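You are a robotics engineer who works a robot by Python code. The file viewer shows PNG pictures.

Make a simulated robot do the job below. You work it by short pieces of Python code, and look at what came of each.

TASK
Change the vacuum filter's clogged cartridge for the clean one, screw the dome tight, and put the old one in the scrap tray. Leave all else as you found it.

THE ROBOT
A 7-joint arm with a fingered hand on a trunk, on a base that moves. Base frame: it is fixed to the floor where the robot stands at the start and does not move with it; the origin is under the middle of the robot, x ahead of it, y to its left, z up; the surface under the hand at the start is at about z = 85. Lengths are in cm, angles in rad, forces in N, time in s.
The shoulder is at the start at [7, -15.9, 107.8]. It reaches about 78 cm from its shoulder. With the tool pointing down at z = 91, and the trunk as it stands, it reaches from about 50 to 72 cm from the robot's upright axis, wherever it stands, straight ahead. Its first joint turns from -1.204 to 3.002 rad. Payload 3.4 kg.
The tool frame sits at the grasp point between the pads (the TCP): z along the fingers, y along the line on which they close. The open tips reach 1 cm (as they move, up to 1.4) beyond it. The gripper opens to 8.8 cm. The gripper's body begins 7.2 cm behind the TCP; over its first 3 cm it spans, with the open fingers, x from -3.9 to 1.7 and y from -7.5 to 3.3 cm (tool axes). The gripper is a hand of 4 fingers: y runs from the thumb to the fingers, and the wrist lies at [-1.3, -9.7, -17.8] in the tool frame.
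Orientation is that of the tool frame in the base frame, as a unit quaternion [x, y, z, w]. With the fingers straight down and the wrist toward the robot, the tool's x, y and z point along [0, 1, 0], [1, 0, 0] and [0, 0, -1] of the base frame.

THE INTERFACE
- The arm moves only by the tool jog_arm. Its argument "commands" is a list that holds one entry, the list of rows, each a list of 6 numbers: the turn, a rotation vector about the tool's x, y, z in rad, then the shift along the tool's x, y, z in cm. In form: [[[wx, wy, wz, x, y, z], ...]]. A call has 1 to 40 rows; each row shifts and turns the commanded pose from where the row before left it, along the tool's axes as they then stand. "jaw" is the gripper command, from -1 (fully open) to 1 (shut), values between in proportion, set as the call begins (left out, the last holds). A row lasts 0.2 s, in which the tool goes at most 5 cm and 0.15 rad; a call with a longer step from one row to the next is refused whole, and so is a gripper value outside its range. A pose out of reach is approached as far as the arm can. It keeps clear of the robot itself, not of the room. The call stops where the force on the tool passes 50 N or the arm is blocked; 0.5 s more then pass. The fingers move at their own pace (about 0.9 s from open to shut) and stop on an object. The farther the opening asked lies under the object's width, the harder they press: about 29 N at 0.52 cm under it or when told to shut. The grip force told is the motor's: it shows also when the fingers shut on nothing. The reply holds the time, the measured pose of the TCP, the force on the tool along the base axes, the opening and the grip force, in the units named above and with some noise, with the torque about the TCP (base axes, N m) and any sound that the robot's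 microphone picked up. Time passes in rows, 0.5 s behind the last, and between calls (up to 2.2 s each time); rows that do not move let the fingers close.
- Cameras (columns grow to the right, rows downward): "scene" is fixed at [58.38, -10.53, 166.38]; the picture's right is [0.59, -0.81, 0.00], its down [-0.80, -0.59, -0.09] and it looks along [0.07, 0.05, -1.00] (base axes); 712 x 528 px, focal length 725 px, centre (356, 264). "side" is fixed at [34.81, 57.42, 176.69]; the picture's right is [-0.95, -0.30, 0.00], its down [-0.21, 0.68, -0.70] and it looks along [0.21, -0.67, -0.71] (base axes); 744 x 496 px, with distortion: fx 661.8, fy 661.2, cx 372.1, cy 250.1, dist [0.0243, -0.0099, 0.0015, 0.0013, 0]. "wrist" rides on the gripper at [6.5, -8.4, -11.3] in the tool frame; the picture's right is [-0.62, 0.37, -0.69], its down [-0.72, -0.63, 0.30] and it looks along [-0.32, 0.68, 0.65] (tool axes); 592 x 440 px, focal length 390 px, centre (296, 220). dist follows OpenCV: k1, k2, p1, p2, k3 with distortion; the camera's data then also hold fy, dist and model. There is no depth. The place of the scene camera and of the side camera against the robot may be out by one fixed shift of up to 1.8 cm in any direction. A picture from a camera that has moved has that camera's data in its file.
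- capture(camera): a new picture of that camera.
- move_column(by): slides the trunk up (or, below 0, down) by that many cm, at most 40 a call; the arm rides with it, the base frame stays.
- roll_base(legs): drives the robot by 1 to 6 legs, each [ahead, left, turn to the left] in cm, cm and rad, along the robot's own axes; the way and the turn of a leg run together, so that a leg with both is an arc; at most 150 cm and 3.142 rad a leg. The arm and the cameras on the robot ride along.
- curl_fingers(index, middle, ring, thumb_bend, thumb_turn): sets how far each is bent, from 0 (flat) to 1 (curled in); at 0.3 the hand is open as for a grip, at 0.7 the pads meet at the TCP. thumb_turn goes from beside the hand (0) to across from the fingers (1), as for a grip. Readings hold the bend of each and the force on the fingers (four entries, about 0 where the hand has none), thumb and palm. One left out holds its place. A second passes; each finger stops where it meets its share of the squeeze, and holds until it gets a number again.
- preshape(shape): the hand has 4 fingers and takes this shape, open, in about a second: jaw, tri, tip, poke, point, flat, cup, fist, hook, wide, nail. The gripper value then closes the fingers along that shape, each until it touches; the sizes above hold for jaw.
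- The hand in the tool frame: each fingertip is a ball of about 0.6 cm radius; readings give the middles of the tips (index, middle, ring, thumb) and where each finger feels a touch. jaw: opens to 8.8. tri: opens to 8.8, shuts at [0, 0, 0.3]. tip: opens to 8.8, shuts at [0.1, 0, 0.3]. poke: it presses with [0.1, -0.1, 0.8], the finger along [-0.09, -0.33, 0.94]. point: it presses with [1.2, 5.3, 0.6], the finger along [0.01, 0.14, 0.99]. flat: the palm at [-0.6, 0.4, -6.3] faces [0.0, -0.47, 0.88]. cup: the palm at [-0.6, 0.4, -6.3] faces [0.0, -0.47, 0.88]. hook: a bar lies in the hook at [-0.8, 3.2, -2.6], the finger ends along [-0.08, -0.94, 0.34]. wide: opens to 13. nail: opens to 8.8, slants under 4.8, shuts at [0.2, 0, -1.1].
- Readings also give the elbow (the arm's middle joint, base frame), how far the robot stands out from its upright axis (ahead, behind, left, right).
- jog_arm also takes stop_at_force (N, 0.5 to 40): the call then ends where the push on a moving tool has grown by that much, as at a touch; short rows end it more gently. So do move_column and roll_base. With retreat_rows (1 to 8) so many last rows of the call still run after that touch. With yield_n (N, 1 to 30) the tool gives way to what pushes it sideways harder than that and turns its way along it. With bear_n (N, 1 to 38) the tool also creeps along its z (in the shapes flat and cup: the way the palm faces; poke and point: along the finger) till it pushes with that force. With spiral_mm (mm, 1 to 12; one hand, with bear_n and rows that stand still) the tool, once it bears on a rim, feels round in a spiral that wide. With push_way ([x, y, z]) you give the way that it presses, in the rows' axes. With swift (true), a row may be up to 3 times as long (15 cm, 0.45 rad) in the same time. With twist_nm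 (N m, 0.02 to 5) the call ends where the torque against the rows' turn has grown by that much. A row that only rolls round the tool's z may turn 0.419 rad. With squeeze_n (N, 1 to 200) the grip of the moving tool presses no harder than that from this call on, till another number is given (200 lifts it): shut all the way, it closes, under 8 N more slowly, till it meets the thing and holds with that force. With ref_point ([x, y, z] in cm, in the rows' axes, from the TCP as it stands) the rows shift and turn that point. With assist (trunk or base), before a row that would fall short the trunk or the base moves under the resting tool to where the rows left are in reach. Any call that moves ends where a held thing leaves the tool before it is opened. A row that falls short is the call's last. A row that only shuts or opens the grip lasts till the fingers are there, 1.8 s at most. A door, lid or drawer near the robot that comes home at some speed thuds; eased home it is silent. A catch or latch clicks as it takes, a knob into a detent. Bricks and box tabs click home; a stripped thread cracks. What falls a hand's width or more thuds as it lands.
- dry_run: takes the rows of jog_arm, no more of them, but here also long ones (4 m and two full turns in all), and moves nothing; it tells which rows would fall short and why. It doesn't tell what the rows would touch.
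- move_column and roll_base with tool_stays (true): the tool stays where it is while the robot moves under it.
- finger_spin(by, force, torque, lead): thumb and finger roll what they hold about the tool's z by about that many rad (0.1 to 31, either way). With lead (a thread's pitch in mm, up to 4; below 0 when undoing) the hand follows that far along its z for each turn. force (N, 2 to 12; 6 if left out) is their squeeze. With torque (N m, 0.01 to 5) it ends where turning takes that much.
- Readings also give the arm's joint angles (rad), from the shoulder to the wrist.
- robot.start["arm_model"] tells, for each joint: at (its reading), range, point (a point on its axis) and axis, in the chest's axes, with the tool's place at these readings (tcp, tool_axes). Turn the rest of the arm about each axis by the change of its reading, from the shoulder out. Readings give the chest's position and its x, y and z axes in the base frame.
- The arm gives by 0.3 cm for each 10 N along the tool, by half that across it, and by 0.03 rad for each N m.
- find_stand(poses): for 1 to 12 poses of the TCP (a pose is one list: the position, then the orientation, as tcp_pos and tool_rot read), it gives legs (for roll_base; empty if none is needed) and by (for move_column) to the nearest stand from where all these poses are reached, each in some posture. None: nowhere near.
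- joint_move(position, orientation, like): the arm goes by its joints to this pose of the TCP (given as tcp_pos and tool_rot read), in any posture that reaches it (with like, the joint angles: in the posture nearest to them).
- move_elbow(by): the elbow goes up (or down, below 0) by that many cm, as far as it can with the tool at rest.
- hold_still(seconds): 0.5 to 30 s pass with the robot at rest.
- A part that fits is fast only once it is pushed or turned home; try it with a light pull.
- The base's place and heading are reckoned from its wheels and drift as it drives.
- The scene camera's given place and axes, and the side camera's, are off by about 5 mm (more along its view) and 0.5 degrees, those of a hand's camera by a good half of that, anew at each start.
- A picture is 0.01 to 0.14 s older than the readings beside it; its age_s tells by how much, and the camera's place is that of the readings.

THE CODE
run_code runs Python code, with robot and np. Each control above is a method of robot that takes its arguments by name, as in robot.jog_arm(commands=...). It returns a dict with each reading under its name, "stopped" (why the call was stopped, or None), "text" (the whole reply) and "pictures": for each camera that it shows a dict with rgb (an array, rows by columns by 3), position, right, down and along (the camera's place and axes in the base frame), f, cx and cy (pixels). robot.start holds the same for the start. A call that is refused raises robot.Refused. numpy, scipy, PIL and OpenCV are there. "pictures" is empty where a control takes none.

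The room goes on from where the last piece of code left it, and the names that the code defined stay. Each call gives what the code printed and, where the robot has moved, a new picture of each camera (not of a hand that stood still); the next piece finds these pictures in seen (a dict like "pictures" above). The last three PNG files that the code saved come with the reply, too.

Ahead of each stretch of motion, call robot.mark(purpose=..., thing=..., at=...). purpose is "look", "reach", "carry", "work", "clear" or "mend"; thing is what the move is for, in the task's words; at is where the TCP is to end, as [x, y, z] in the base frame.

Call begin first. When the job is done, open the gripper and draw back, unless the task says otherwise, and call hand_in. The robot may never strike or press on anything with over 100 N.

Request:
begin()

```text
The code runs in /workdir/runs/start0.
t: 0.0
tcp_pos: [54.81, -2.37, 106.18]
tool_rot: [0.707, 0.707, 0.0, -0.001]
ft_force: [-0.3, 0.2, 0.6]
ft_torque: [0.01, 0.01, -0.03]
finger_gap: 8.75
grasp_force: 0.1
shape: jaw
bend: [0.3, 0.3, 0.3, 0.3, 0.97]
finger forces: [0.1, 0.0, 0.0, 0.1, 0.0, 0.0]
fingertips: [[0.49, 4.91, 0.23], [-0.86, 4.97, 0.32], [-2.22, 4.98, 0.01], [0.08, -4.91, 0.12]]
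joint angles: [2.77, 0.01, 0.403, 1.641, -0.625, -0.616, 0.744]
elbow: [19.89, -15.21, 132.82]
trunk travel left (down, up): [-70.0, 14.0]
robot x, y, heading: [-0.1, 0.2, 0.0]
stands out: [61.2, 22.5, 22.6, 22.7]
chest position: [0.09, -0.06, 107.69]
chest axes: [[1.0, 0.0, -0.0005], [0.0, 1.0, 0.0006], [0.0005, -0.0006, 1.0]]
at 0 s; pictures: scene, wrist, side
```

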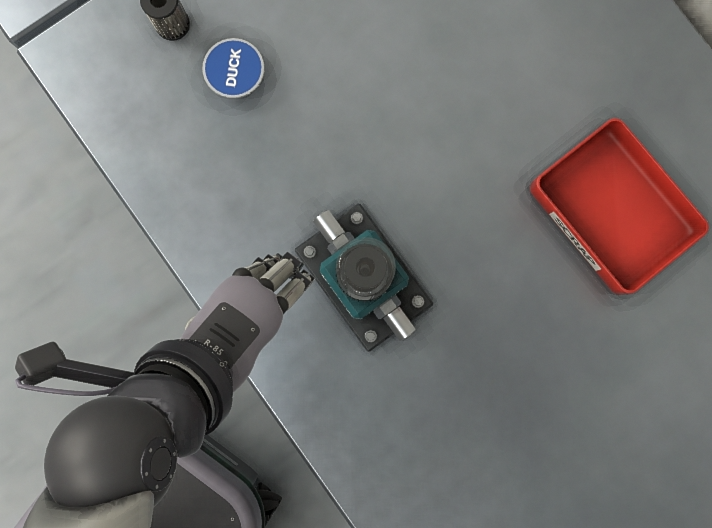

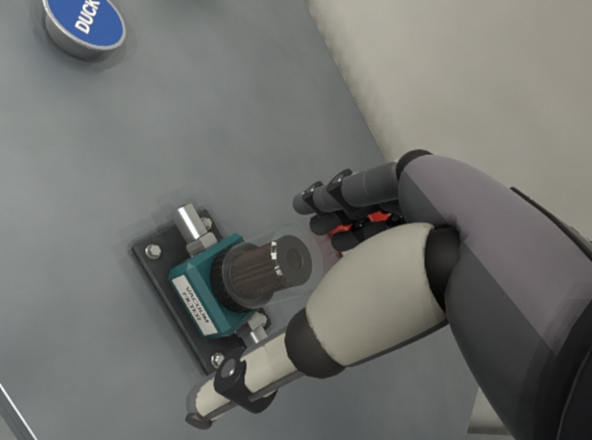

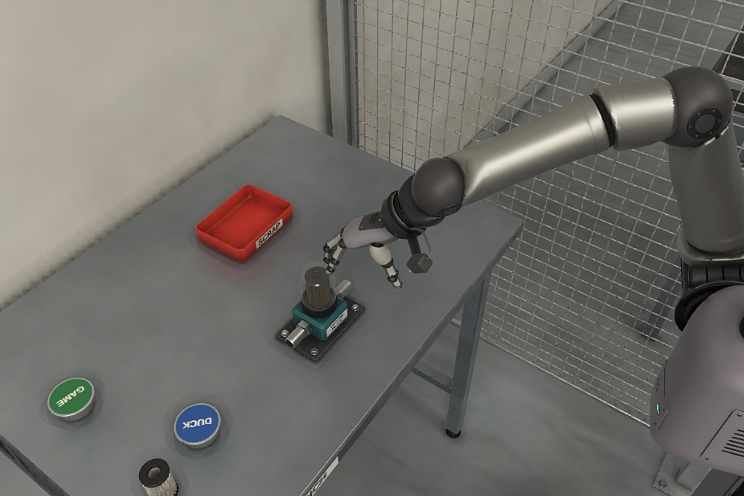

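```python
from PIL import Image
import cv2
S=robot.start
print(S.keys())
for k,v in S.items():
    if k not in('pictures','text'): print(k,v)
P=S['pictures']
for n,p in P.items():
    print(n,{k:v for k,v in p.items() if k!='rgb'})
def crop(p,box,s,name):
    im=Image.fromarray(p['rgb']).crop(box)
    im=im.resize((int(im.width*s),int(im.height*s)),Image.BICUBIC); im.save(name)
crop(P['scene'],(280,190,450,360),5,'a.png')
crop(P['side'],(260,240,380,370),7,'b.png')
crop(P['wrist'],(120,190,360,390),4,'c.png')
```

```text
dict_keys(['stopped', 'text', 't', 'tcp_pos', 'tool_rot', 'ft_force', 'ft_torque', 'finger_gap', 'grasp_force', 'shape', 'bend', 'finger forces', 'fingertips', 'joint angles', 'elbow', 'trunk travel left (down, up)', 'robot x, y, heading', 'stands out', 'chest position', 'chest axes', 'pictures', 'arm_model'])
stopped None
t 0.0
tcp_pos [54.81, -2.37, 106.18]
tool_rot [0.707, 0.707, 0.0, -0.001]
ft_force [-0.3, 0.2, 0.6]
ft_torque [0.01, 0.01, -0.03]
finger_gap 8.75
grasp_force 0.1
shape jaw
bend [0.3, 0.3, 0.3, 0.3, 0.97]
finger forces [0.1, 0.0, 0.0, 0.1, 0.0, 0.0]
fingertips [[0.49, 4.91, 0.23], [-0.86, 4.97, 0.32], [-2.22, 4.98, 0.01], [0.08, -4.91, 0.12]]
joint angles [2.77, 0.01, 0.403, 1.641, -0.625, -0.616, 0.744]
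elbow [19.89, -15.21, 132.82]
trunk travel left (down, up) [-70.0, 14.0]
robot x, y, heading [-0.1, 0.2, 0.0]
stands out [61.2, 22.5, 22.6, 22.7]
chest position [0.09, -0.06, 107.69]
chest axes [[1.0, 0.0, -0.0005], [0.0, 1.0, 0.0006], [0.0005, -0.0006, 1.0]]
arm_model {'at': [2.76931, 0.0103, 0.40352, 1.64113, -0.62518, -0.6168, 0.74403], 'range': [[-1.15192, 2.96706], [-0.40143, 2.56563], [-2.56563, 2.56563], [0.03491, 2.51327], [-2.86234, 2.86234], [-2.00713, 2.00713], [-3.00197, 3.00197]], 'point': [[6.94, -9.15, 0.04], [6.94, -15.81, 0.04], [9.99, -15.89, 7.86], [19.55, -14.96, 25.16], [28.53, -11.24, 24.05], [45.04, -3.45, 16.19], [48.35, -3.45, 11.8]], 'axis': [[0.0, -1.0, 0.0006], [0.9317, -0.0002, -0.3633], [0.3632, -0.0097, 0.9316], [-0.3624, 0.9197, 0.1509], [0.8307, 0.3922, -0.3952], [0.5412, -0.7352, 0.408], [0.6021, 0.0002, -0.7984]], 'slides': [False, False, False, False, False, False, False], 'tcp': [54.74, -2.19, -1.59], 'tool_axes': [[-0.0006, 1.0, -0.0003], [1.0, 0.0006, 0.0004], [0.0004, -0.0003, -1.0]]}
scene {'position': array([ 58.38, -10.53, 166.38]), 'right': array([ 0.593 , -0.8052,  0.    ]), 'down': array([-0.8019, -0.5905, -0.0905]), 'along': array([ 0.0728,  0.0536, -0.9959]), 'f': 725.3, 'cx': 356.0, 'cy': 264.0, 'age_s': 0.089}
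wrist {'position': array([ 46.32,   4.18, 117.42]), 'right': array([ 0.369 , -0.6217,  0.691 ]), 'down': array([-0.63  , -0.7139, -0.3058]), 'along': array([ 0.6833, -0.3224, -0.655 ]), 'f': 390.4, 'cx': 296.0, 'cy': 220.0, 'age_s': 0.083}
side {'position': array([ 34.81,  57.42, 176.69]), 'right': array([-0.9538, -0.3004,  0.    ]), 'down': array([-0.214 ,  0.6794, -0.7019]), 'along': array([ 0.2108, -0.6694, -0.7123]), 'f': 661.8, 'cx': 372.1, 'cy': 250.1, 'fy': 661.2, 'dist': array([ 0.0243, -0.0099,  0.0015,  0.0013,  0.    ]), 'model': 'radial', 'age_s': 0.11}
at 0 s; pictures: a.png, b.png, c.png
```

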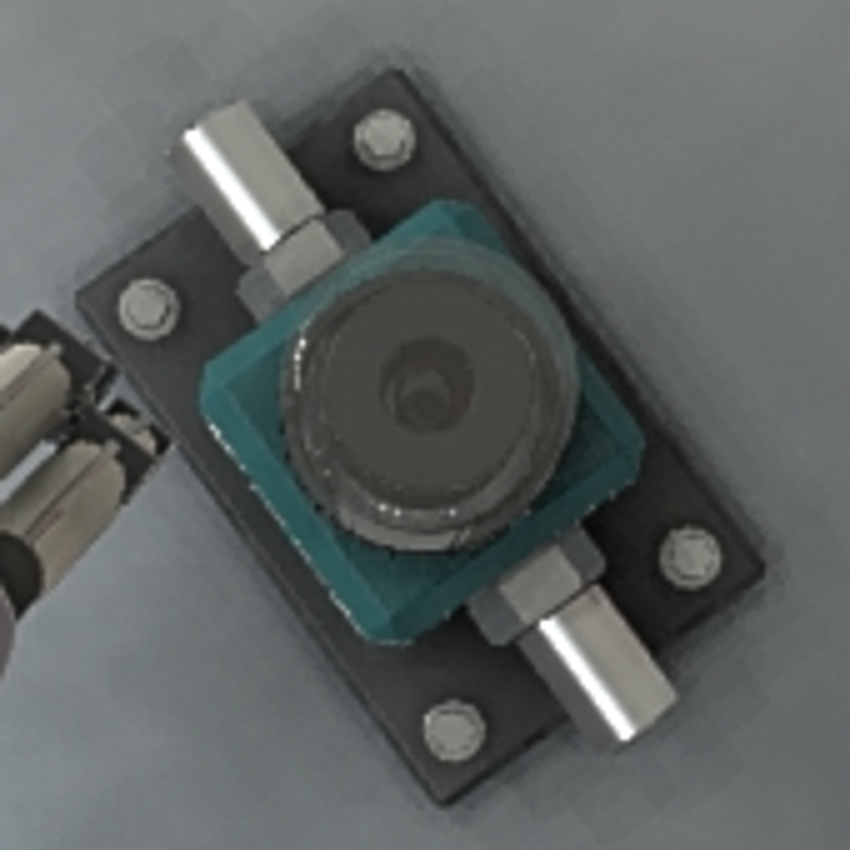

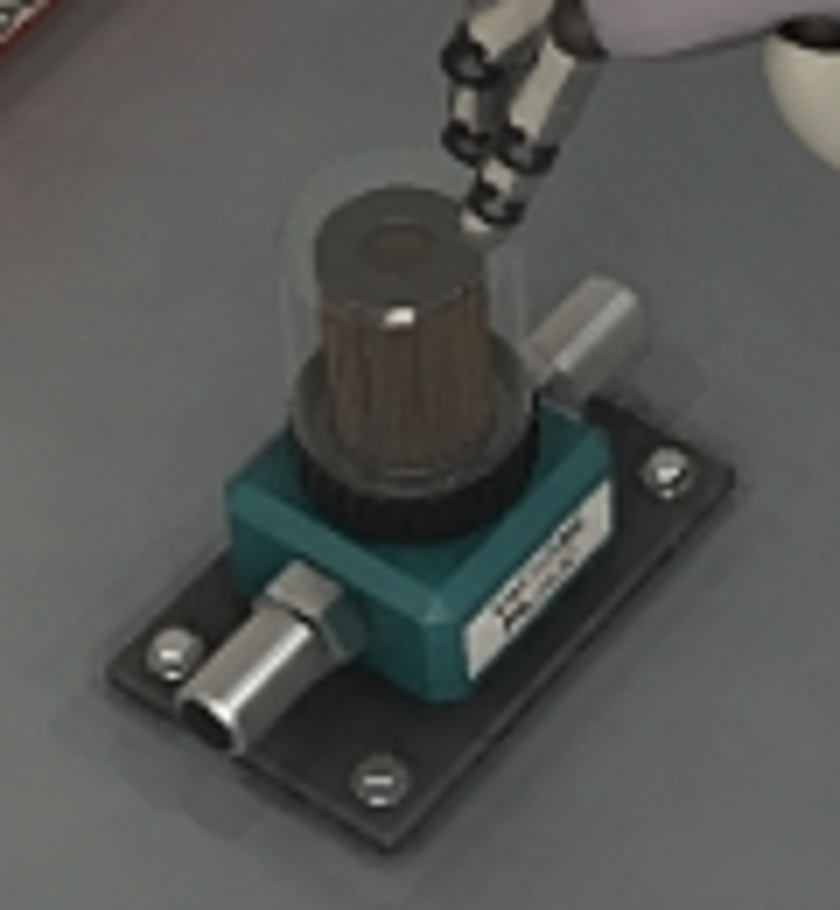

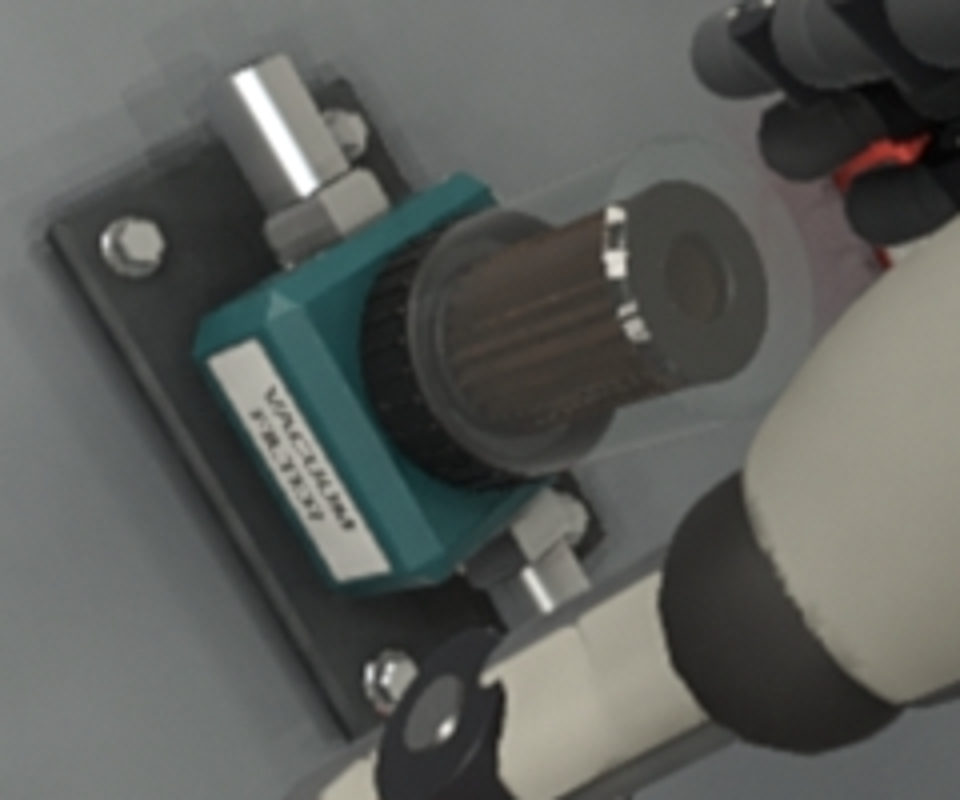

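```python
from scipy.spatial.transform import Rotation as Rot
from scipy.optimize import least_squares
np.set_printoptions(precision=3,suppress=True,linewidth=150)
def ray(p,u,v):
    if 'dist' in p:
        K=np.array([[p['f'],0,p['cx']],[0,p['fy'],p['cy']],[0,0,1]])
        x,y=cv2.undistortPoints(np.array([[[u,v]]],float),K,np.array(p['dist'],float))[0,0]
    else:
        x=(u-p['cx'])/p['f'];y=(v-p['cy'])/p['f']
    d=x*np.array(p['right'])+y*np.array(p['down'])+np.array(p['along'])
    return np.array(p['position'],float),d/np.linalg.norm(d)
def proj(p,X):
    X=np.atleast_2d(X)-p['position']
    x=X@p['right']/(X@p['along']);y=X@p['down']/(X@p['along'])
    if 'dist' in p:
        k1,k2,p1,p2,k3=p['dist'];r2=x*x+y*y;c=1+k1*r2+k2*r2**2+k3*r2**3
        x,y=x*c+2*p1*x*y+p2*(r2+2*x*x),y*c+p1*(r2+2*y*y)+2*p2*x*y
        return np.c_[p['f']*x+p['cx'],p['fy']*y+p['cy']]
    return np.c_[p['f']*x+p['cx'],p['f']*y+p['cy']]
def tri(obs):
    A=np.zeros((3,3));b=np.zeros(3)
    rs=[ray(*o) for o in obs]
    for o,d in rs:
        M=np.eye(3)-np.outer(d,d);A+=M;b+=M@o
    X=np.linalg.solve(A,b)
    return X,[round(float(np.linalg.norm(np.cross(X-o,d))),2) for o,d in rs]
def onz(p,u,v,z):
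    o,d=ray(p,u,v);return o+d*(z-o[2])/d[2]
sc,sd,wr=P['scene'],P['side'],P['wrist']
A=lambda u,v:(sc,280+u/5,190+v/5)
B=lambda u,v:(sd,260+u/7,240+v/7)
C=lambda u,v:(wr,120+u/4,190+v/4)
pts={'bolt near-left':(A(148,309),B(380,780),C(133,246)),
'bolt far-left':(A(384,139),B(173,653),C(340,133)),
'bolt near-right':(A(454,730),B(666,470),C(388,682)),
'plate near-left':(A(77,295),B(388,845),C(50,224)),
'cart top':(A(428,386),B(401,247),C(695,277)),
'body corner':(A(222,388),B(434,609),C(277,303))}
for k,o in pts.items():
    print(k,'all',*tri(o),'sc+sd',*tri(o[:2]),'sc+wr',*tri([o[0],o[2]]),'sd+wr',*tri(o[1:]))
crop(sc,(110,0,290,120),6,'a.png')
crop(sd,(110,390,240,496),7,'b.png')
crop(sd,(270,190,450,320),6,'c.png')
```

```text
bolt near-left all [62.606 -1.096 87.444] [0.49, 0.63, 0.43] sc+sd [62.687 -1.255 87.698] [0.51, 0.51] sc+wr [62.398 -1.069 86.963] [0.31, 0.31] sd+wr [62.785 -0.921 87.511] [0.48, 0.48]
bolt far-left all [68.7   -3.065 87.15 ] [0.42, 0.74, 0.56] sc+sd [68.747 -3.19  87.723] [0.5, 0.5] sc+wr [68.566 -2.993 86.447] [0.28, 0.28] sd+wr [68.962 -3.008 87.033] [0.62, 0.62]
bolt near-right all [ 59.264 -11.807  87.265] [0.62, 0.7, 0.78] sc+sd [ 59.255 -12.038  87.904] [0.49, 0.49] sc+wr [ 59.193 -11.907  86.001] [0.52, 0.52] sd+wr [ 58.775 -10.297  89.31 ] [0.6, 0.6]
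plate near-left all [61.891  0.379 87.158] [0.45, 0.6, 0.44] sc+sd [61.991  0.207 87.376] [0.47, 0.47] sc+wr [61.719  0.421 86.585] [0.3, 0.3] sd+wr [62.     0.593 87.336] [0.47, 0.47]
cart top all [64.037 -7.528 98.215] [0.45, 0.77, 0.74] sc+sd [63.986 -7.667 99.066] [0.42, 0.42] sc+wr [63.949 -7.425 97.449] [0.39, 0.39] sd+wr [64.346 -7.529 98.058] [0.72, 0.72]
body corner all [62.048 -3.613 90.791] [0.58, 0.69, 0.66] sc+sd [62.115 -3.882 91.173] [0.52, 0.52] sc+wr [61.933 -3.565 89.931] [0.46, 0.46] sd+wr [62.027 -3.155 91.321] [0.59, 0.59]
at 0 s; pictures: a.png, b.png, c.png
```

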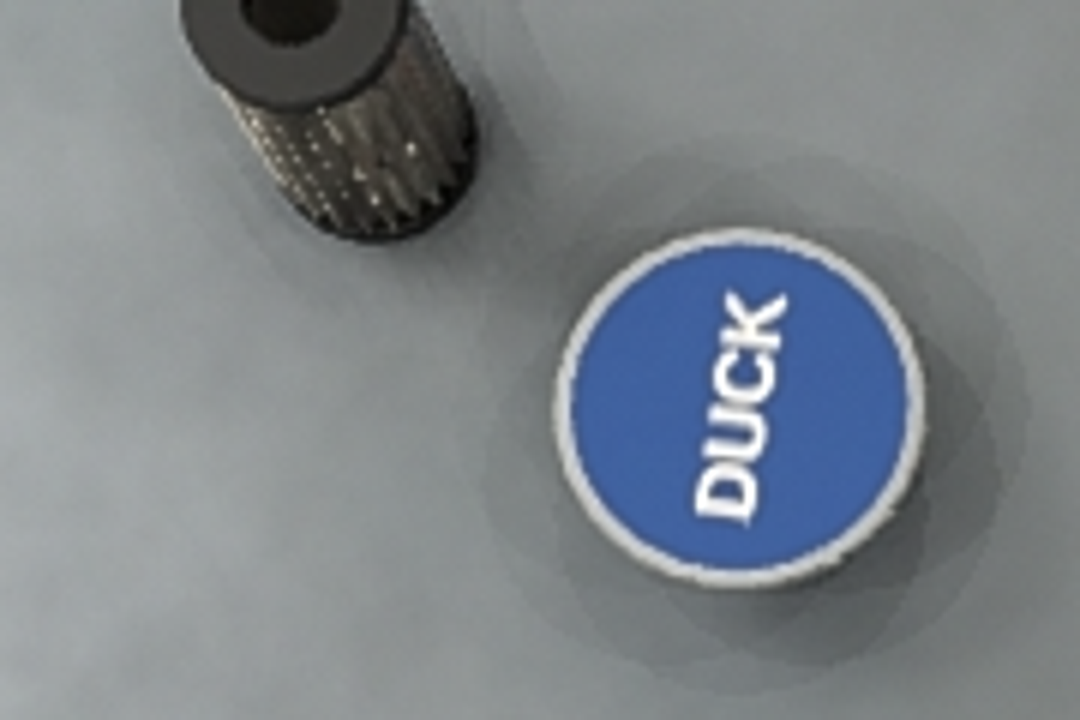

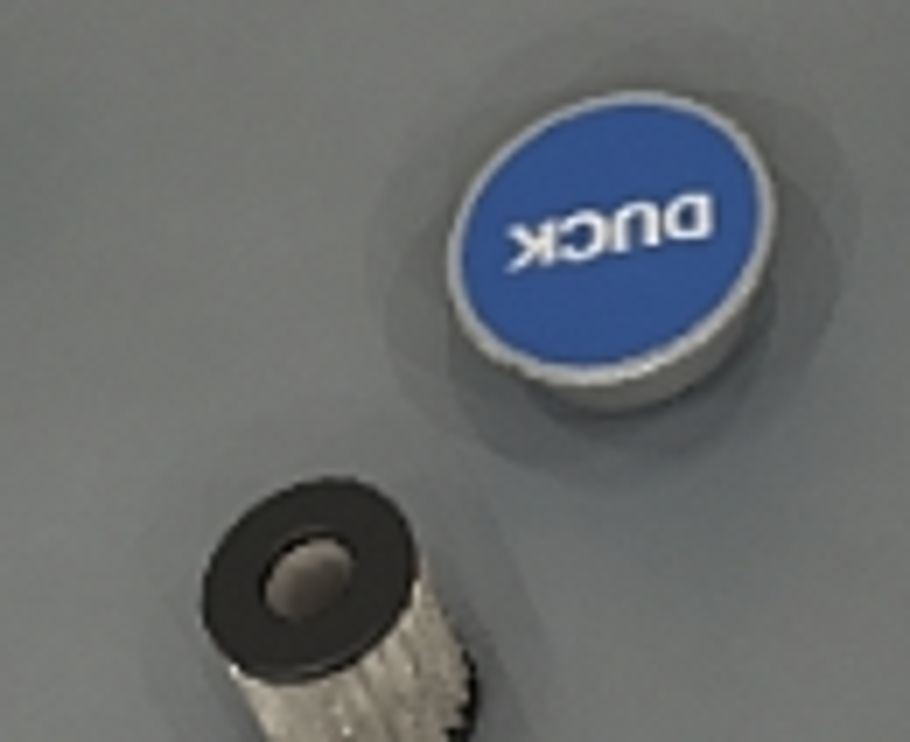

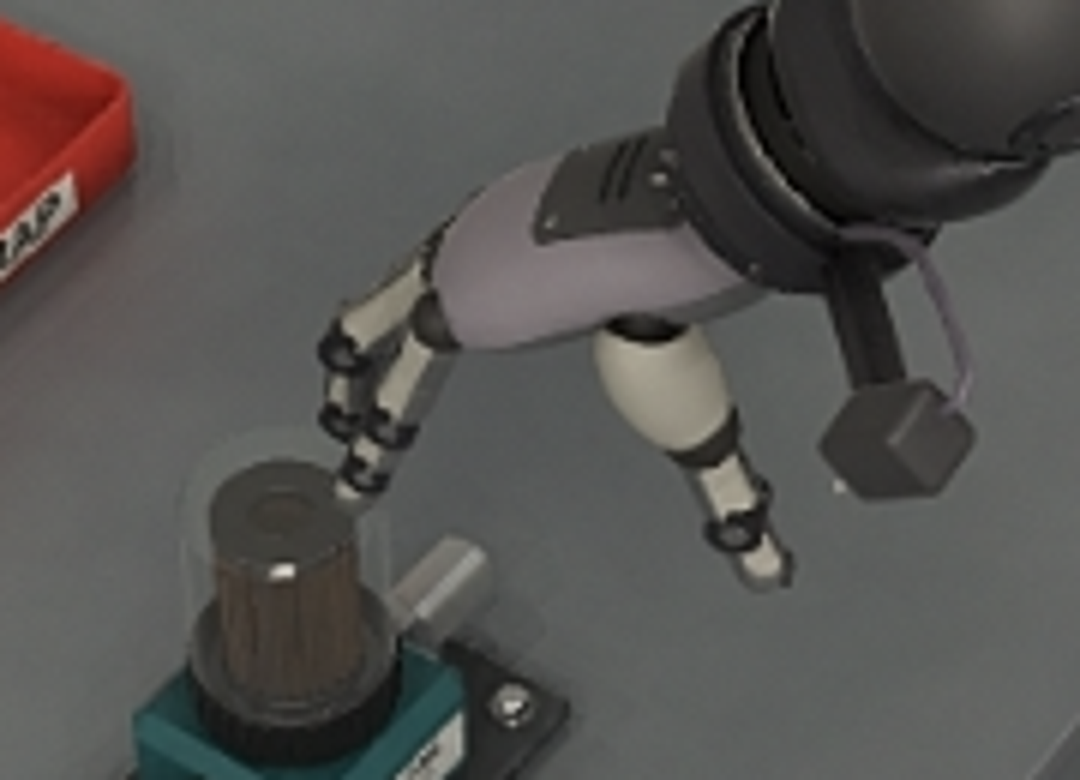

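```python
def Rm(r): return Rot.from_quat(r['tool_rot']).as_matrix()
def tips(r): return np.array(r['tcp_pos'])+np.array(r['fingertips'])@Rm(r).T
T=tips(S);print(T)
for n,p in P.items(): print(n,proj(p,T))
def draw(p,X,box,s,name,col=(255,255,0)):
    im=Image.fromarray(p['rgb']).crop(box)
    im=np.array(im.resize((int(im.width*s),int(im.height*s)),Image.BICUBIC))
    for u,v in proj(p,X):
        cv2.circle(im,(int(round((u-box[0])*s)),int(round((v-box[1])*s))),2,col,-1)
    Image.fromarray(im).save(name)
draw(sd,T,(310,230,420,300),9,'a.png')
draw(sc,T,(220,230,330,320),9,'b.png')
draw(wr,T,(160,150,400,440),3.5,'c.png')
```

```text
[[ 59.72   -1.88  105.944]
 [ 59.78   -3.23  105.852]
 [ 59.79   -4.59  106.16 ]
 [ 49.9    -2.29  106.067]]
scene [[282.326 255.49 ]
 [295.75  264.532]
 [308.601 273.748]
 [214.746 353.53 ]]
wrist [[312.384 207.291]
 [328.177 227.084]
 [349.147 244.505]
 [214.397 410.345]]
side [[330.831 278.113]
 [333.647 271.884]
 [336.643 263.938]
 [397.213 290.974]]
at 0 s; pictures: a.png, b.png, c.png
```

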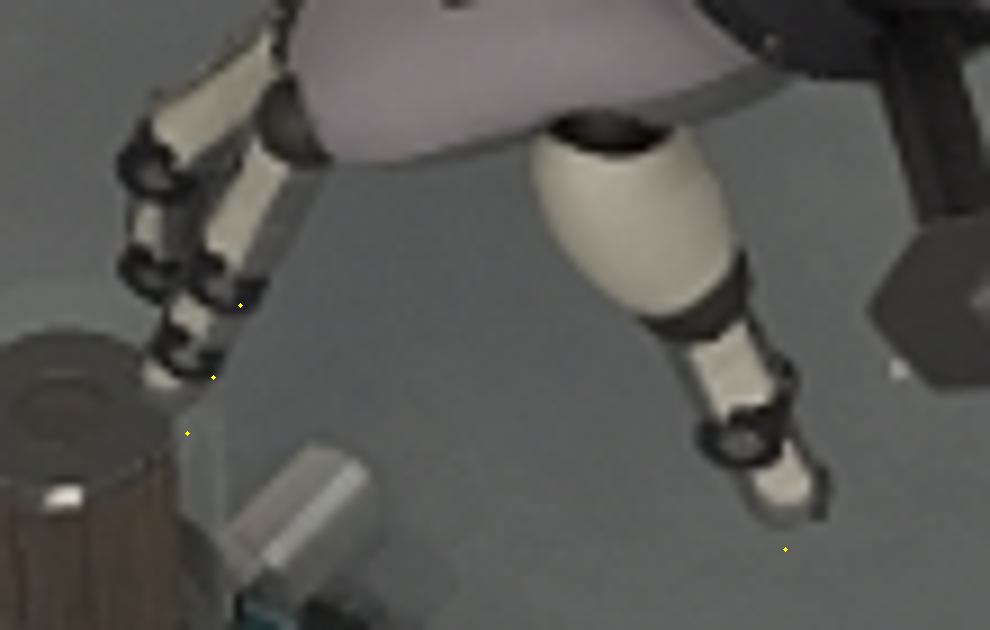

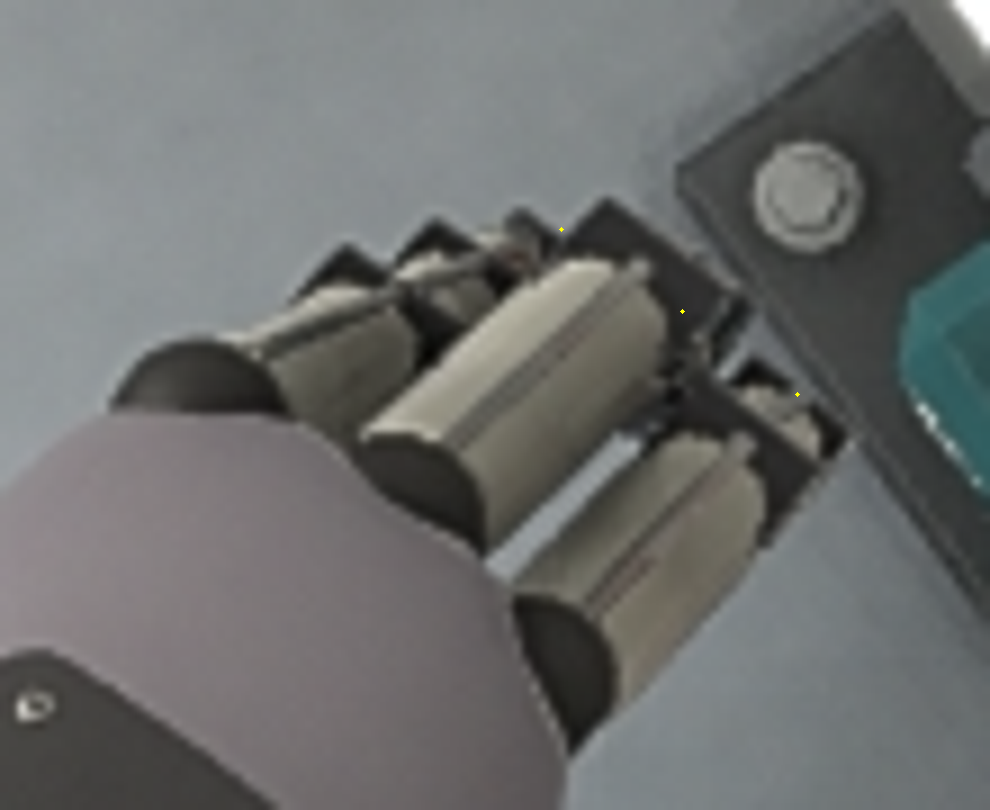

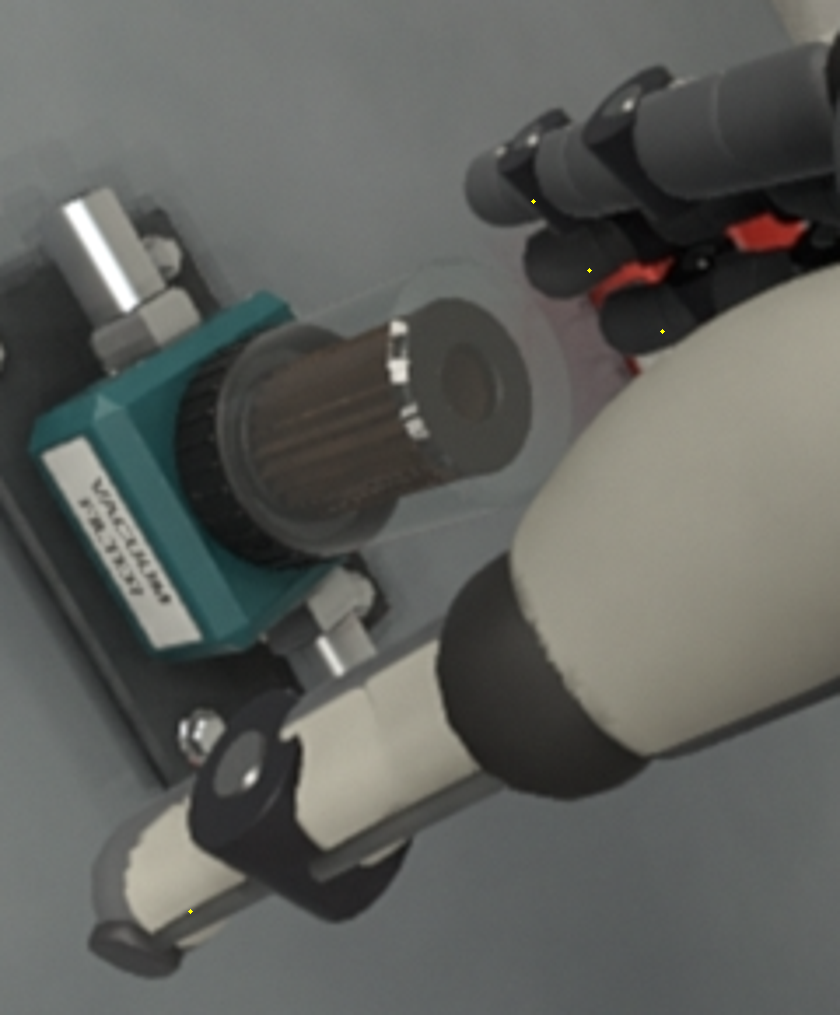

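```python
def adj(p,dp,dr,Rt=None):
    q=dict(p)
    if Rt is not None: dp=Rt@dp; dr=Rt@dr
    R=Rot.from_rotvec(dr).as_matrix()
    q['position']=np.array(p['position'])+dp
    for k in('right','down','along'): q[k]=R@np.array(p[k])
    return q
R0=Rm(S)
# observations: name -> list of (cam,u,v)
obs={}
for k,o in pts.items(): obs[k]=[(n,x[1],x[2]) for n,x in zip(('sc','sd','wr'),o)]
obs['duck']=[('sc',110+739/6,408/6),('sd',110+611/7,390+238/7)]
obs['clean top']=[('sc',110+293/6,2/6),('sd',110+310/7,390+579/7)]
obs['plate far-left']=[('sc',*A(397,68)[1:]),('sd',*B(106,668)[1:]),('wr',*C(343,78)[1:])]
obs['plate near-right']=[('sc',*A(443,803)[1:]),('sd',*B(735,470)[1:])]
known=[('wr',303.7,203.4,T[0],2.5),('wr',320,225,T[1],2.5),('wr',341.5,241,T[2],2.5),('wr',204,403,T[3],5),
 ('sd',310+783/9,230+490/9,T[3],1.5),('sd',310+175/9,230+380/9,T[0],1.5),('sc',220+520/9,230+258/9,T[0],3),('sc',220+770/9,230+420/9,T[2],3)]
names=list(obs)
def cams(x):
    return {'sc':adj(sc,x[0:3]+x[18:21],x[3:6]),'sd':adj(sd,x[6:9]+x[18:21],x[9:12]),'wr':adj(wr,x[12:15],x[15:18],R0)}
def res(x):
    c=cams(x);X=x[21:].reshape(-1,3);r=[]
    for i,k in enumerate(names):
        for n,u,v in obs[k]: r+=list((proj(c[n],X[i])[0]-[u,v])/0.6)
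    for n,u,v,Xk,s in known: r+=list((proj(c[n],Xk)[0]-[u,v])/s)
    r+=list(x[0:3]/[.4,.4,.7])+list(x[3:6]/.006)+list(x[6:9]/.5)+list(x[9:12]/.006)+list(x[12:15]/.25)+list(x[15:18]/.004)+list(x[18:21]/.9)
    ix=[names.index(k) for k in('bolt near-left','bolt far-left','bolt near-right')]
    r+=list((X[ix,2]-X[ix,2].mean())/.03)
    ix=[names.index(k) for k in('plate near-left','plate far-left','plate near-right')]
    r+=list((X[ix,2]-X[ix,2].mean())/.05)
    return np.array(r)
c0={'sc':sc,'sd':sd,'wr':wr}
x0=np.r_[np.zeros(21),np.concatenate([tri([(c0[n],u,v) for n,u,v in obs[k]])[0] for k in names])]
sol=least_squares(res,x0);x=sol.x
print(sol.cost,x[:21].reshape(-1,3))
cov=np.linalg.inv(sol.jac.T@sol.jac);sg=np.sqrt(np.diag(cov))
for i,k in enumerate(names): print(k,x[21+3*i:24+3*i],sg[21+3*i:24+3*i])
CC=cams(x);xc=x.copy()
print('tray corners')
for a,b in[((616,119),(249,185)),((531,185),(196,227)),((627,294),(293,204)),((710,228),(249,185))]:
    print(onz(CC['sc'],*a,88.5),onz(CC['sd'],*b,88.5))
print(onz(CC['sd'],241,250,88.5))
print('edge',onz(CC['sc'],20,50,85),onz(CC['sc'],354,527,85),onz(CC['sd'],523,221,85),onz(CC['sd'],281,115,85))
```

```text
11.314791801299537 [[ 0.086  0.124 -0.299]
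 [-0.001 -0.006 -0.002]
 [-0.056 -0.161 -0.142]
 [ 0.003  0.003 -0.002]
 [-0.256 -0.142 -0.36 ]
 [ 0.    -0.001  0.   ]
 [ 0.254  0.108 -0.953]]
bolt near-left [63.065 -1.27  86.097] [0.158 0.111 0.305]
bolt far-left [69.119 -3.198 86.093] [0.201 0.122 0.305]
bolt near-right [ 59.574 -12.041  86.093] [0.139 0.174 0.306]
plate near-left [62.352  0.245 85.751] [0.154 0.108 0.313]
cart top [64.34  -7.612 97.508] [0.147 0.12  0.192]
body corner [62.477 -3.768 89.545] [0.149 0.115 0.276]
duck [74.221 17.352 88.062] [0.243 0.177 0.334]
clean top [74.809 26.996 91.266] [0.255 0.235 0.339]
plate far-left [70.614 -2.454 85.758] [0.214 0.122 0.313]
plate near-right [ 58.135 -12.817  85.761] [0.142 0.184 0.316]
tray corners
[ 94.14  -19.642  88.5  ] [ 89.72  -34.207  88.5  ]
[ 82.734 -16.368  88.5  ] [ 94.083 -19.831  88.5  ]
[ 79.15  -31.276  88.5  ] [ 78.982 -31.5    88.5  ]
[ 90.239 -34.468  88.5  ] [ 89.72  -34.207  88.5  ]
[ 83.283 -16.801  88.5  ]
edge [62.144 39.279 85.   ] [ 42.044 -22.649  85.   ] [ 34.952 -44.167  85.   ] [ 95.592 -63.937  85.   ]
at 0 s; pictures: none, as the robot has not moved
```

```python
AM=S['arm_model'];q0=np.array(AM['at']);RG=np.array(AM['range']);PT=np.array(AM['point']);AX=np.array(AM['axis']);AX/=np.linalg.norm(AX,axis=1)[:,None]
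TCP0=np.array(AM['tcp']);TR0=np.array(AM['tool_axes']).T
def fk(q,full=False):
    R=np.eye(3);t=np.zeros(3);ps=[];axs=[]
    for i in range(7):
        ps.append(R@PT[i]+t);axs.append(R@AX[i])
        Ri=Rot.from_rotvec(AX[i]*(q[i]-q0[i])).as_matrix()
        t=t+R@(PT[i]-Ri@PT[i]);R=R@Ri
    p=R@TCP0+t;Rt=R@TR0
    return (p,Rt,np.array(ps),np.array(axs)) if full else (p,Rt)
def Rdown(yaw):  # yaw 0: tool y along base +x
    return Rot.from_euler('z',yaw).as_matrix()@np.array([[0,1,0],[1,0,0],[0,0,-1.]])
def ik(p,R,q,it=60):
    q=q.copy();mid=RG.mean(1);hw=(RG[:,1]-RG[:,0])/2
    for _ in range(it):
        pp,RR,ps,ax=fk(q,True)
        e=np.r_[(p-pp)/30,Rot.from_matrix(R@RR.T).as_rotvec()]
        J=np.r_[np.cross(ax,pp-ps).T/30,ax.T]
        if np.linalg.norm(e)<1e-3 and _>3: return q,True
        Ji=J.T@np.linalg.inv(J@J.T+1e-3*np.eye(6))
        g=-((q-mid)/hw)**5*0.15
        dq=Ji@e+(np.eye(7)-Ji@J)@g
        q=np.clip(q+dq*min(1,0.3/np.abs(dq).max()),RG[:,0]+.03,RG[:,1]-.03)
    return q,np.linalg.norm(e)<4e-3
def tochest(p,R,b):
    Rb=Rot.from_euler('z',b[2]).as_matrix()
    return Rb.T@(np.array(p)-[b[0],b[1],107.7+b[3]]),Rb.T@R
def yawrange(p,b):
    q,ok=ik(*tochest(p,Rdown(0),b),q0)
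    if not ok: return None
    out=[]
    for s in(-1,1):
        qq=q;y=0
        while abs(y)<3.6:
            qn,ok=ik(*tochest(p,Rdown(y+s*.15),b),qq,25)
            if not ok: break
            qq=qn;y+=s*.15
        out.append(round(y,2))
    return out
F=np.array([64.35,-7.6,96.])
def slack(p,yaw,b):
    pc,Rc=tochest(p,Rdown(yaw),b);w=pc+Rc@[-1.3,-9.7,-17.8]
    q,ok=ik(pc,Rc,q0)
    return round(np.linalg.norm(w-PT[1]),1),ok
for b in[(0,0,0,0),(14,10,0,0),(14,10,0,8),(16,8,0,0),(16,8,0,8),(18,8,0,0),(18,8,0,8),(18,12,0,5),(16,8,0,-8)]:
    print(b,yawrange(F,b),slack([74.8,27,89.5],.55,b),slack([85,-24.5,90],-.35,b))
qd=lambda yaw:list(Rot.from_matrix(Rdown(yaw)).as_quat())
print(robot.find_stand(poses=[[74.8,27,89.5]+qd(.55),[85,-24.5,90]+qd(-.35),list(F)+qd(0),list(F)+qd(1.5),list(F)+qd(-1.5)]))
print([onz(CC['sc'],280,500,z) for z in(0,15,30)])
```

```text
(0, 0, 0, 0) [-1.35, 1.35] (np.float64(70.5), np.False_) (np.float64(68.8), np.False_)
(14, 10, 0, 0) [-3.15, 3.0] (np.float64(53.4), True) (np.float64(57.0), True)
(14, 10, 0, 8) [-0.45, 3.45] (np.float64(54.0), True) (np.float64(57.5), np.True_)
(16, 8, 0, 0) [-3.15, 3.45] (np.float64(52.7), True) (np.float64(54.5), True)
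(16, 8, 0, 8) [-0.3, 3.6] (np.float64(53.4), True) (np.float64(55.1), True)
(18, 8, 0, 0) [-3.15, 3.6] (np.float64(51.1), True) (np.float64(52.6), True)
(18, 8, 0, 8) [-0.3, 3.15] (np.float64(51.7), True) (np.float64(53.2), True)
(18, 12, 0, 5) [-0.6, 3.6] (np.float64(49.2), True) (np.float64(54.0), True)
(16, 8, 0, -8) [-2.85, 2.55] (np.float64(53.3), True) (np.float64(55.1), True)
{'stopped': None, 'text': 'legs: [[30.0, 7.5, 0.0]]\nby: -10.0', 'legs': [[30.0, 7.5, 0.0]], 'by': -10.0, 'pictures': {}}
[array([ 19.356, -19.068,   0.   ]), array([ 22.932, -18.271,  15.   ]), array([ 26.508, -17.474,  30.   ])]
at 0 s; pictures: scene, wrist, side
```

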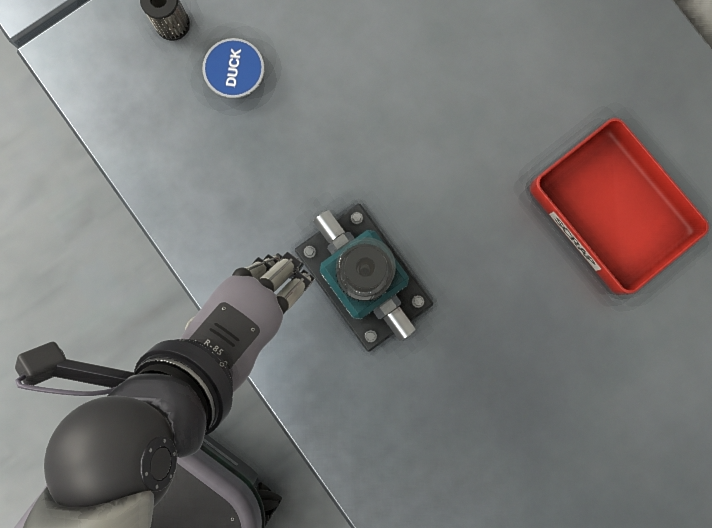

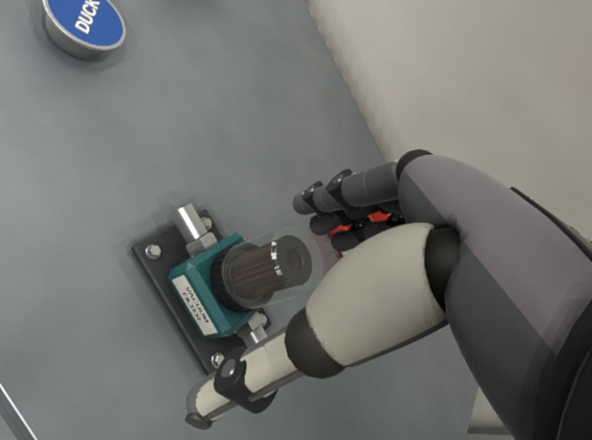

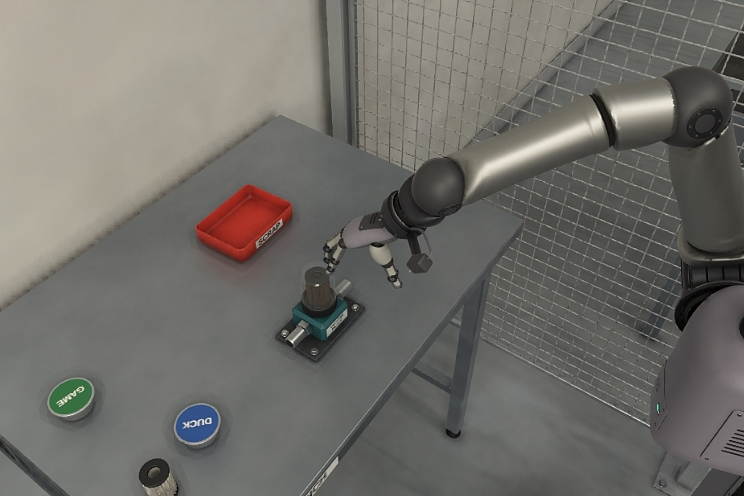

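```python
last=S
def show(r,extra=()):
    global last
    last=r
    R=Rm(r)
    print('t',r['t'],'stop',r['stopped'],'tcp',r['tcp_pos'],'yaw %.3f'%yawof(R),'zaxis',R[:,2],'F',r['ft_force'],'M',r['ft_torque'],'gap',r['finger_gap'],'grip',r['grasp_force'])
    for k in extra: print('  ',k,r.get(k))
    return r
def yawof(R): return np.arctan2(R[1,1],R[0,1])
def rows_from(poses,p0,R0_):
    rows=[];p=np.array(p0,float);R=R0_
    for pn,Rn in poses:
        rows.append([float(a) for a in np.r_[Rot.from_matrix(R.T@Rn).as_rotvec(),R.T@(pn-p)]]);p=pn;R=Rn
    return rows
def path(wps,r=None,v=3.5,w=0.13,blend=3.0,yaw0=None):
    """wps: list of (x,y,z,yaw); rounded corners, eased ends; tool kept pointing down"""
    r=r or last
    p0=np.array(r['tcp_pos'],float);Rs=Rm(r);y0=yawof(Rs) if yaw0 is None else yaw0
    W=np.array([np.r_[p0,y0]]+[np.array(a,float) for a in wps])
    L=lambda d:max(np.linalg.norm(d[:3])/v,abs(d[3])/w)
    pts_=[W[0]]
    for i in range(1,len(W)-1):
        a=W[i-1]-W[i];b=W[i+1]-W[i]
        la=max(np.linalg.norm(a[:3]),1e-6);lb=max(np.linalg.norm(b[:3]),1e-6)
        Pa=W[i]+a*min(.5,blend/la);Pb=W[i]+b*min(.5,blend/lb)
        for t in np.linspace(0,1,12): pts_.append((1-t)**2*Pa+2*t*(1-t)*W[i]+t*t*Pb)
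    pts_.append(W[-1]);pts_=np.array(pts_)
    s=np.r_[0,np.cumsum([L(d)+1e-9 for d in np.diff(pts_,axis=0)])]
    n=int(np.ceil(s[-1]))+2
    vel=np.ones(n);vel[0]=.45;vel[-1]=.3;vel[-2]=min(vel[-2],.7)
    ss=np.cumsum(vel)/vel.sum()*s[-1]
    Q=np.array([np.interp(ss,s,pts_[:,j]) for j in range(4)]).T
    err=Rot.from_matrix(Rdown(y0).T@Rs).as_rotvec()
    poses=[(q[:3],Rdown(q[3])@Rot.from_rotvec(err*max(0,1-(i+1)/min(n,4))).as_matrix()) for i,q in enumerate(Q)]
    return rows_from(poses,p0,Rs)
robot.mark(purpose='reach',thing='dome',at=[64.3,-7.6,96])
r=show(robot.preshape(shape='tri'),('fingertips','bend'))
rows=path([(64.3,-7.6,104.5,-0.9)])
print(len(rows),robot.dry_run(commands=[rows])['text'])
r=show(robot.jog_arm(commands=[rows]),('joint angles','elbow','chest position'))
r1=r
print(r['text'])
```

```text
t 0.9 stop None tcp [54.81, -2.35, 106.23] yaw 0.000 zaxis [-0.003  0.003 -1.   ] F [-0.6, 0.3, -0.6] M [0.01, 0.0, 0.0] gap 8.64 grip 0.1
   fingertips [[0.65, 4.89, 0.16], [-0.66, 5.05, 0.23], [-2.09, -0.62, -4.11], [0.08, -4.91, 0.12]]
   bend [0.31, 0.3, 0.92, 0.3, 0.97]
9 every row is in reach
fingertips at the last pose, as now bent (base frame): [[67.9, -10.9, 104.2], [66.8, -11.8, 104.1], [62.3, -8.3, 108.6], [61.2, -3.6, 104.3]]
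t 4.0 stop None tcp [64.33, -7.5, 104.28] yaw -0.898 zaxis [-0.001 -0.004 -1.   ] F [-0.4, -0.3, 0.2] M [0.03, -0.01, 0.01] gap 8.64 grip 0.0
   joint angles [2.307, -0.267, 0.103, 0.859, -0.531, -1.201, 1.319]
   elbow [28.96, -8.25, 123.5]
   chest position [0.13, -0.04, 107.67]
t: 4.0
tcp_pos: [64.33, -7.5, 104.28]
tool_rot: [0.944, 0.33, -0.001, 0.002]
ft_force: [-0.4, -0.3, 0.2]
ft_torque: [0.03, -0.01, 0.01]
finger_gap: 8.64
grasp_force: 0.0
shape: tri
bend: [0.31, 0.3, 0.95, 0.3, 0.97]
finger forces: [0.0, 0.0, 0.0, 0.0, 0.1, 0.0]
fingertips: [[0.65, 4.89, 0.16], [-0.66, 5.05, 0.23], [-2.15, -0.57, -4.71], [0.08, -4.91, 0.12]]
joint angles: [2.307, -0.267, 0.103, 0.859, -0.531, -1.201, 1.319]
elbow: [28.96, -8.25, 123.5]
joints allow a turn about the tool's z of: [0.175, -2.094]
trunk travel left (down, up): [-70.0, 14.0]
robot x, y, heading: [-0.1, 0.2, 0.0]
stands out: [68.8, 22.5, 22.6, 22.7]
chest position: [0.13, -0.04, 107.67]
chest axes: [[1.0, 0.0, -0.0009], [0.0, 1.0, 0.0004], [0.0009, -0.0004, 1.0]]
at 4 s; pictures: scene, wrist, side
```

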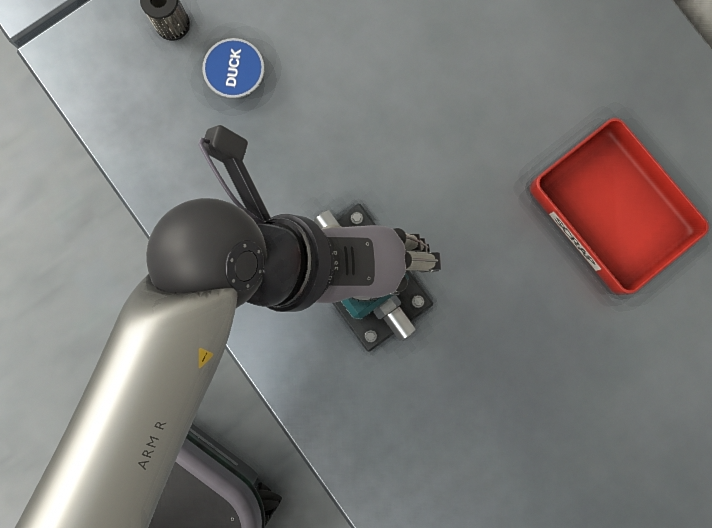

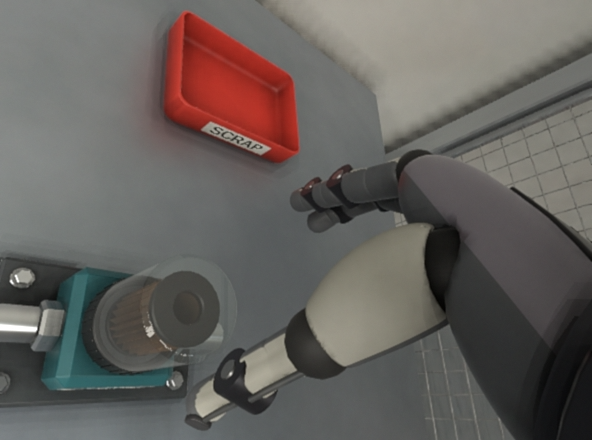

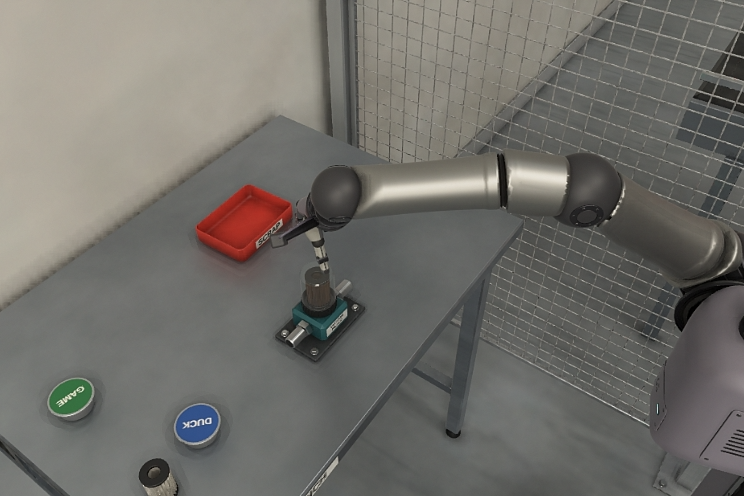

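```python
V1={k:dict(v) for k,v in seen.items()}
crop(V1['wrist'],(0,230,260,430),4,'a.png')
r=show(robot.roll_base(legs=[[17,7,0]],tool_stays=True),('joint angles','elbow','chest position','robot x, y, heading'))
print(r['text']);r2=r
V2={'wrist':robot.capture(camera='wrist')['pictures']['wrist']}
crop(V2['wrist'],(0,230,260,430),4,'b.png')
```

```text
t 7.5 stop None tcp [64.36, -7.55, 104.26] yaw -0.898 zaxis [-0.001 -0.004 -1.   ] F [0.4, -0.9, 0.7] M [0.05, 0.03, -0.02] gap 8.64 grip 0.1
   joint angles [2.859, -0.223, 0.138, 1.737, -0.543, -0.86, 1.433]
   elbow [30.42, -4.09, 133.1]
   chest position [12.87, 5.11, 107.62]
   robot x, y, heading [12.85, 5.43, -0.002]
t: 7.5
tcp_pos: [64.36, -7.55, 104.26]
tool_rot: [0.944, 0.33, -0.001, 0.002]
ft_force: [0.4, -0.9, 0.7]
ft_torque: [0.05, 0.03, -0.02]
finger_gap: 8.64
grasp_force: 0.1
shape: tri
bend: [0.31, 0.3, 0.95, 0.3, 0.97]
finger forces: [0.0, 0.0, 0.0, 0.0, 0.0, 0.0]
fingertips: [[0.65, 4.89, 0.16], [-0.66, 5.05, 0.23], [-2.15, -0.57, -4.71], [0.08, -4.91, 0.12]]
joint angles: [2.859, -0.223, 0.138, 1.737, -0.543, -0.86, 1.433]
elbow: [30.42, -4.09, 133.1]
trunk travel left (down, up): [-70.0, 14.0]
robot x, y, heading: [12.85, 5.43, -0.002]
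stands out: [56.0, 25.7, 26.1, 26.2]
chest position: [12.87, 5.11, 107.62]
chest axes: [[1.0, 0.0006, -0.0004], [-0.0006, 1.0, 0.0008], [0.0004, -0.0008, 1.0]]
cut short: leg 1
at 7 s; pictures: scene, wrist, side, a.png, b.png
```

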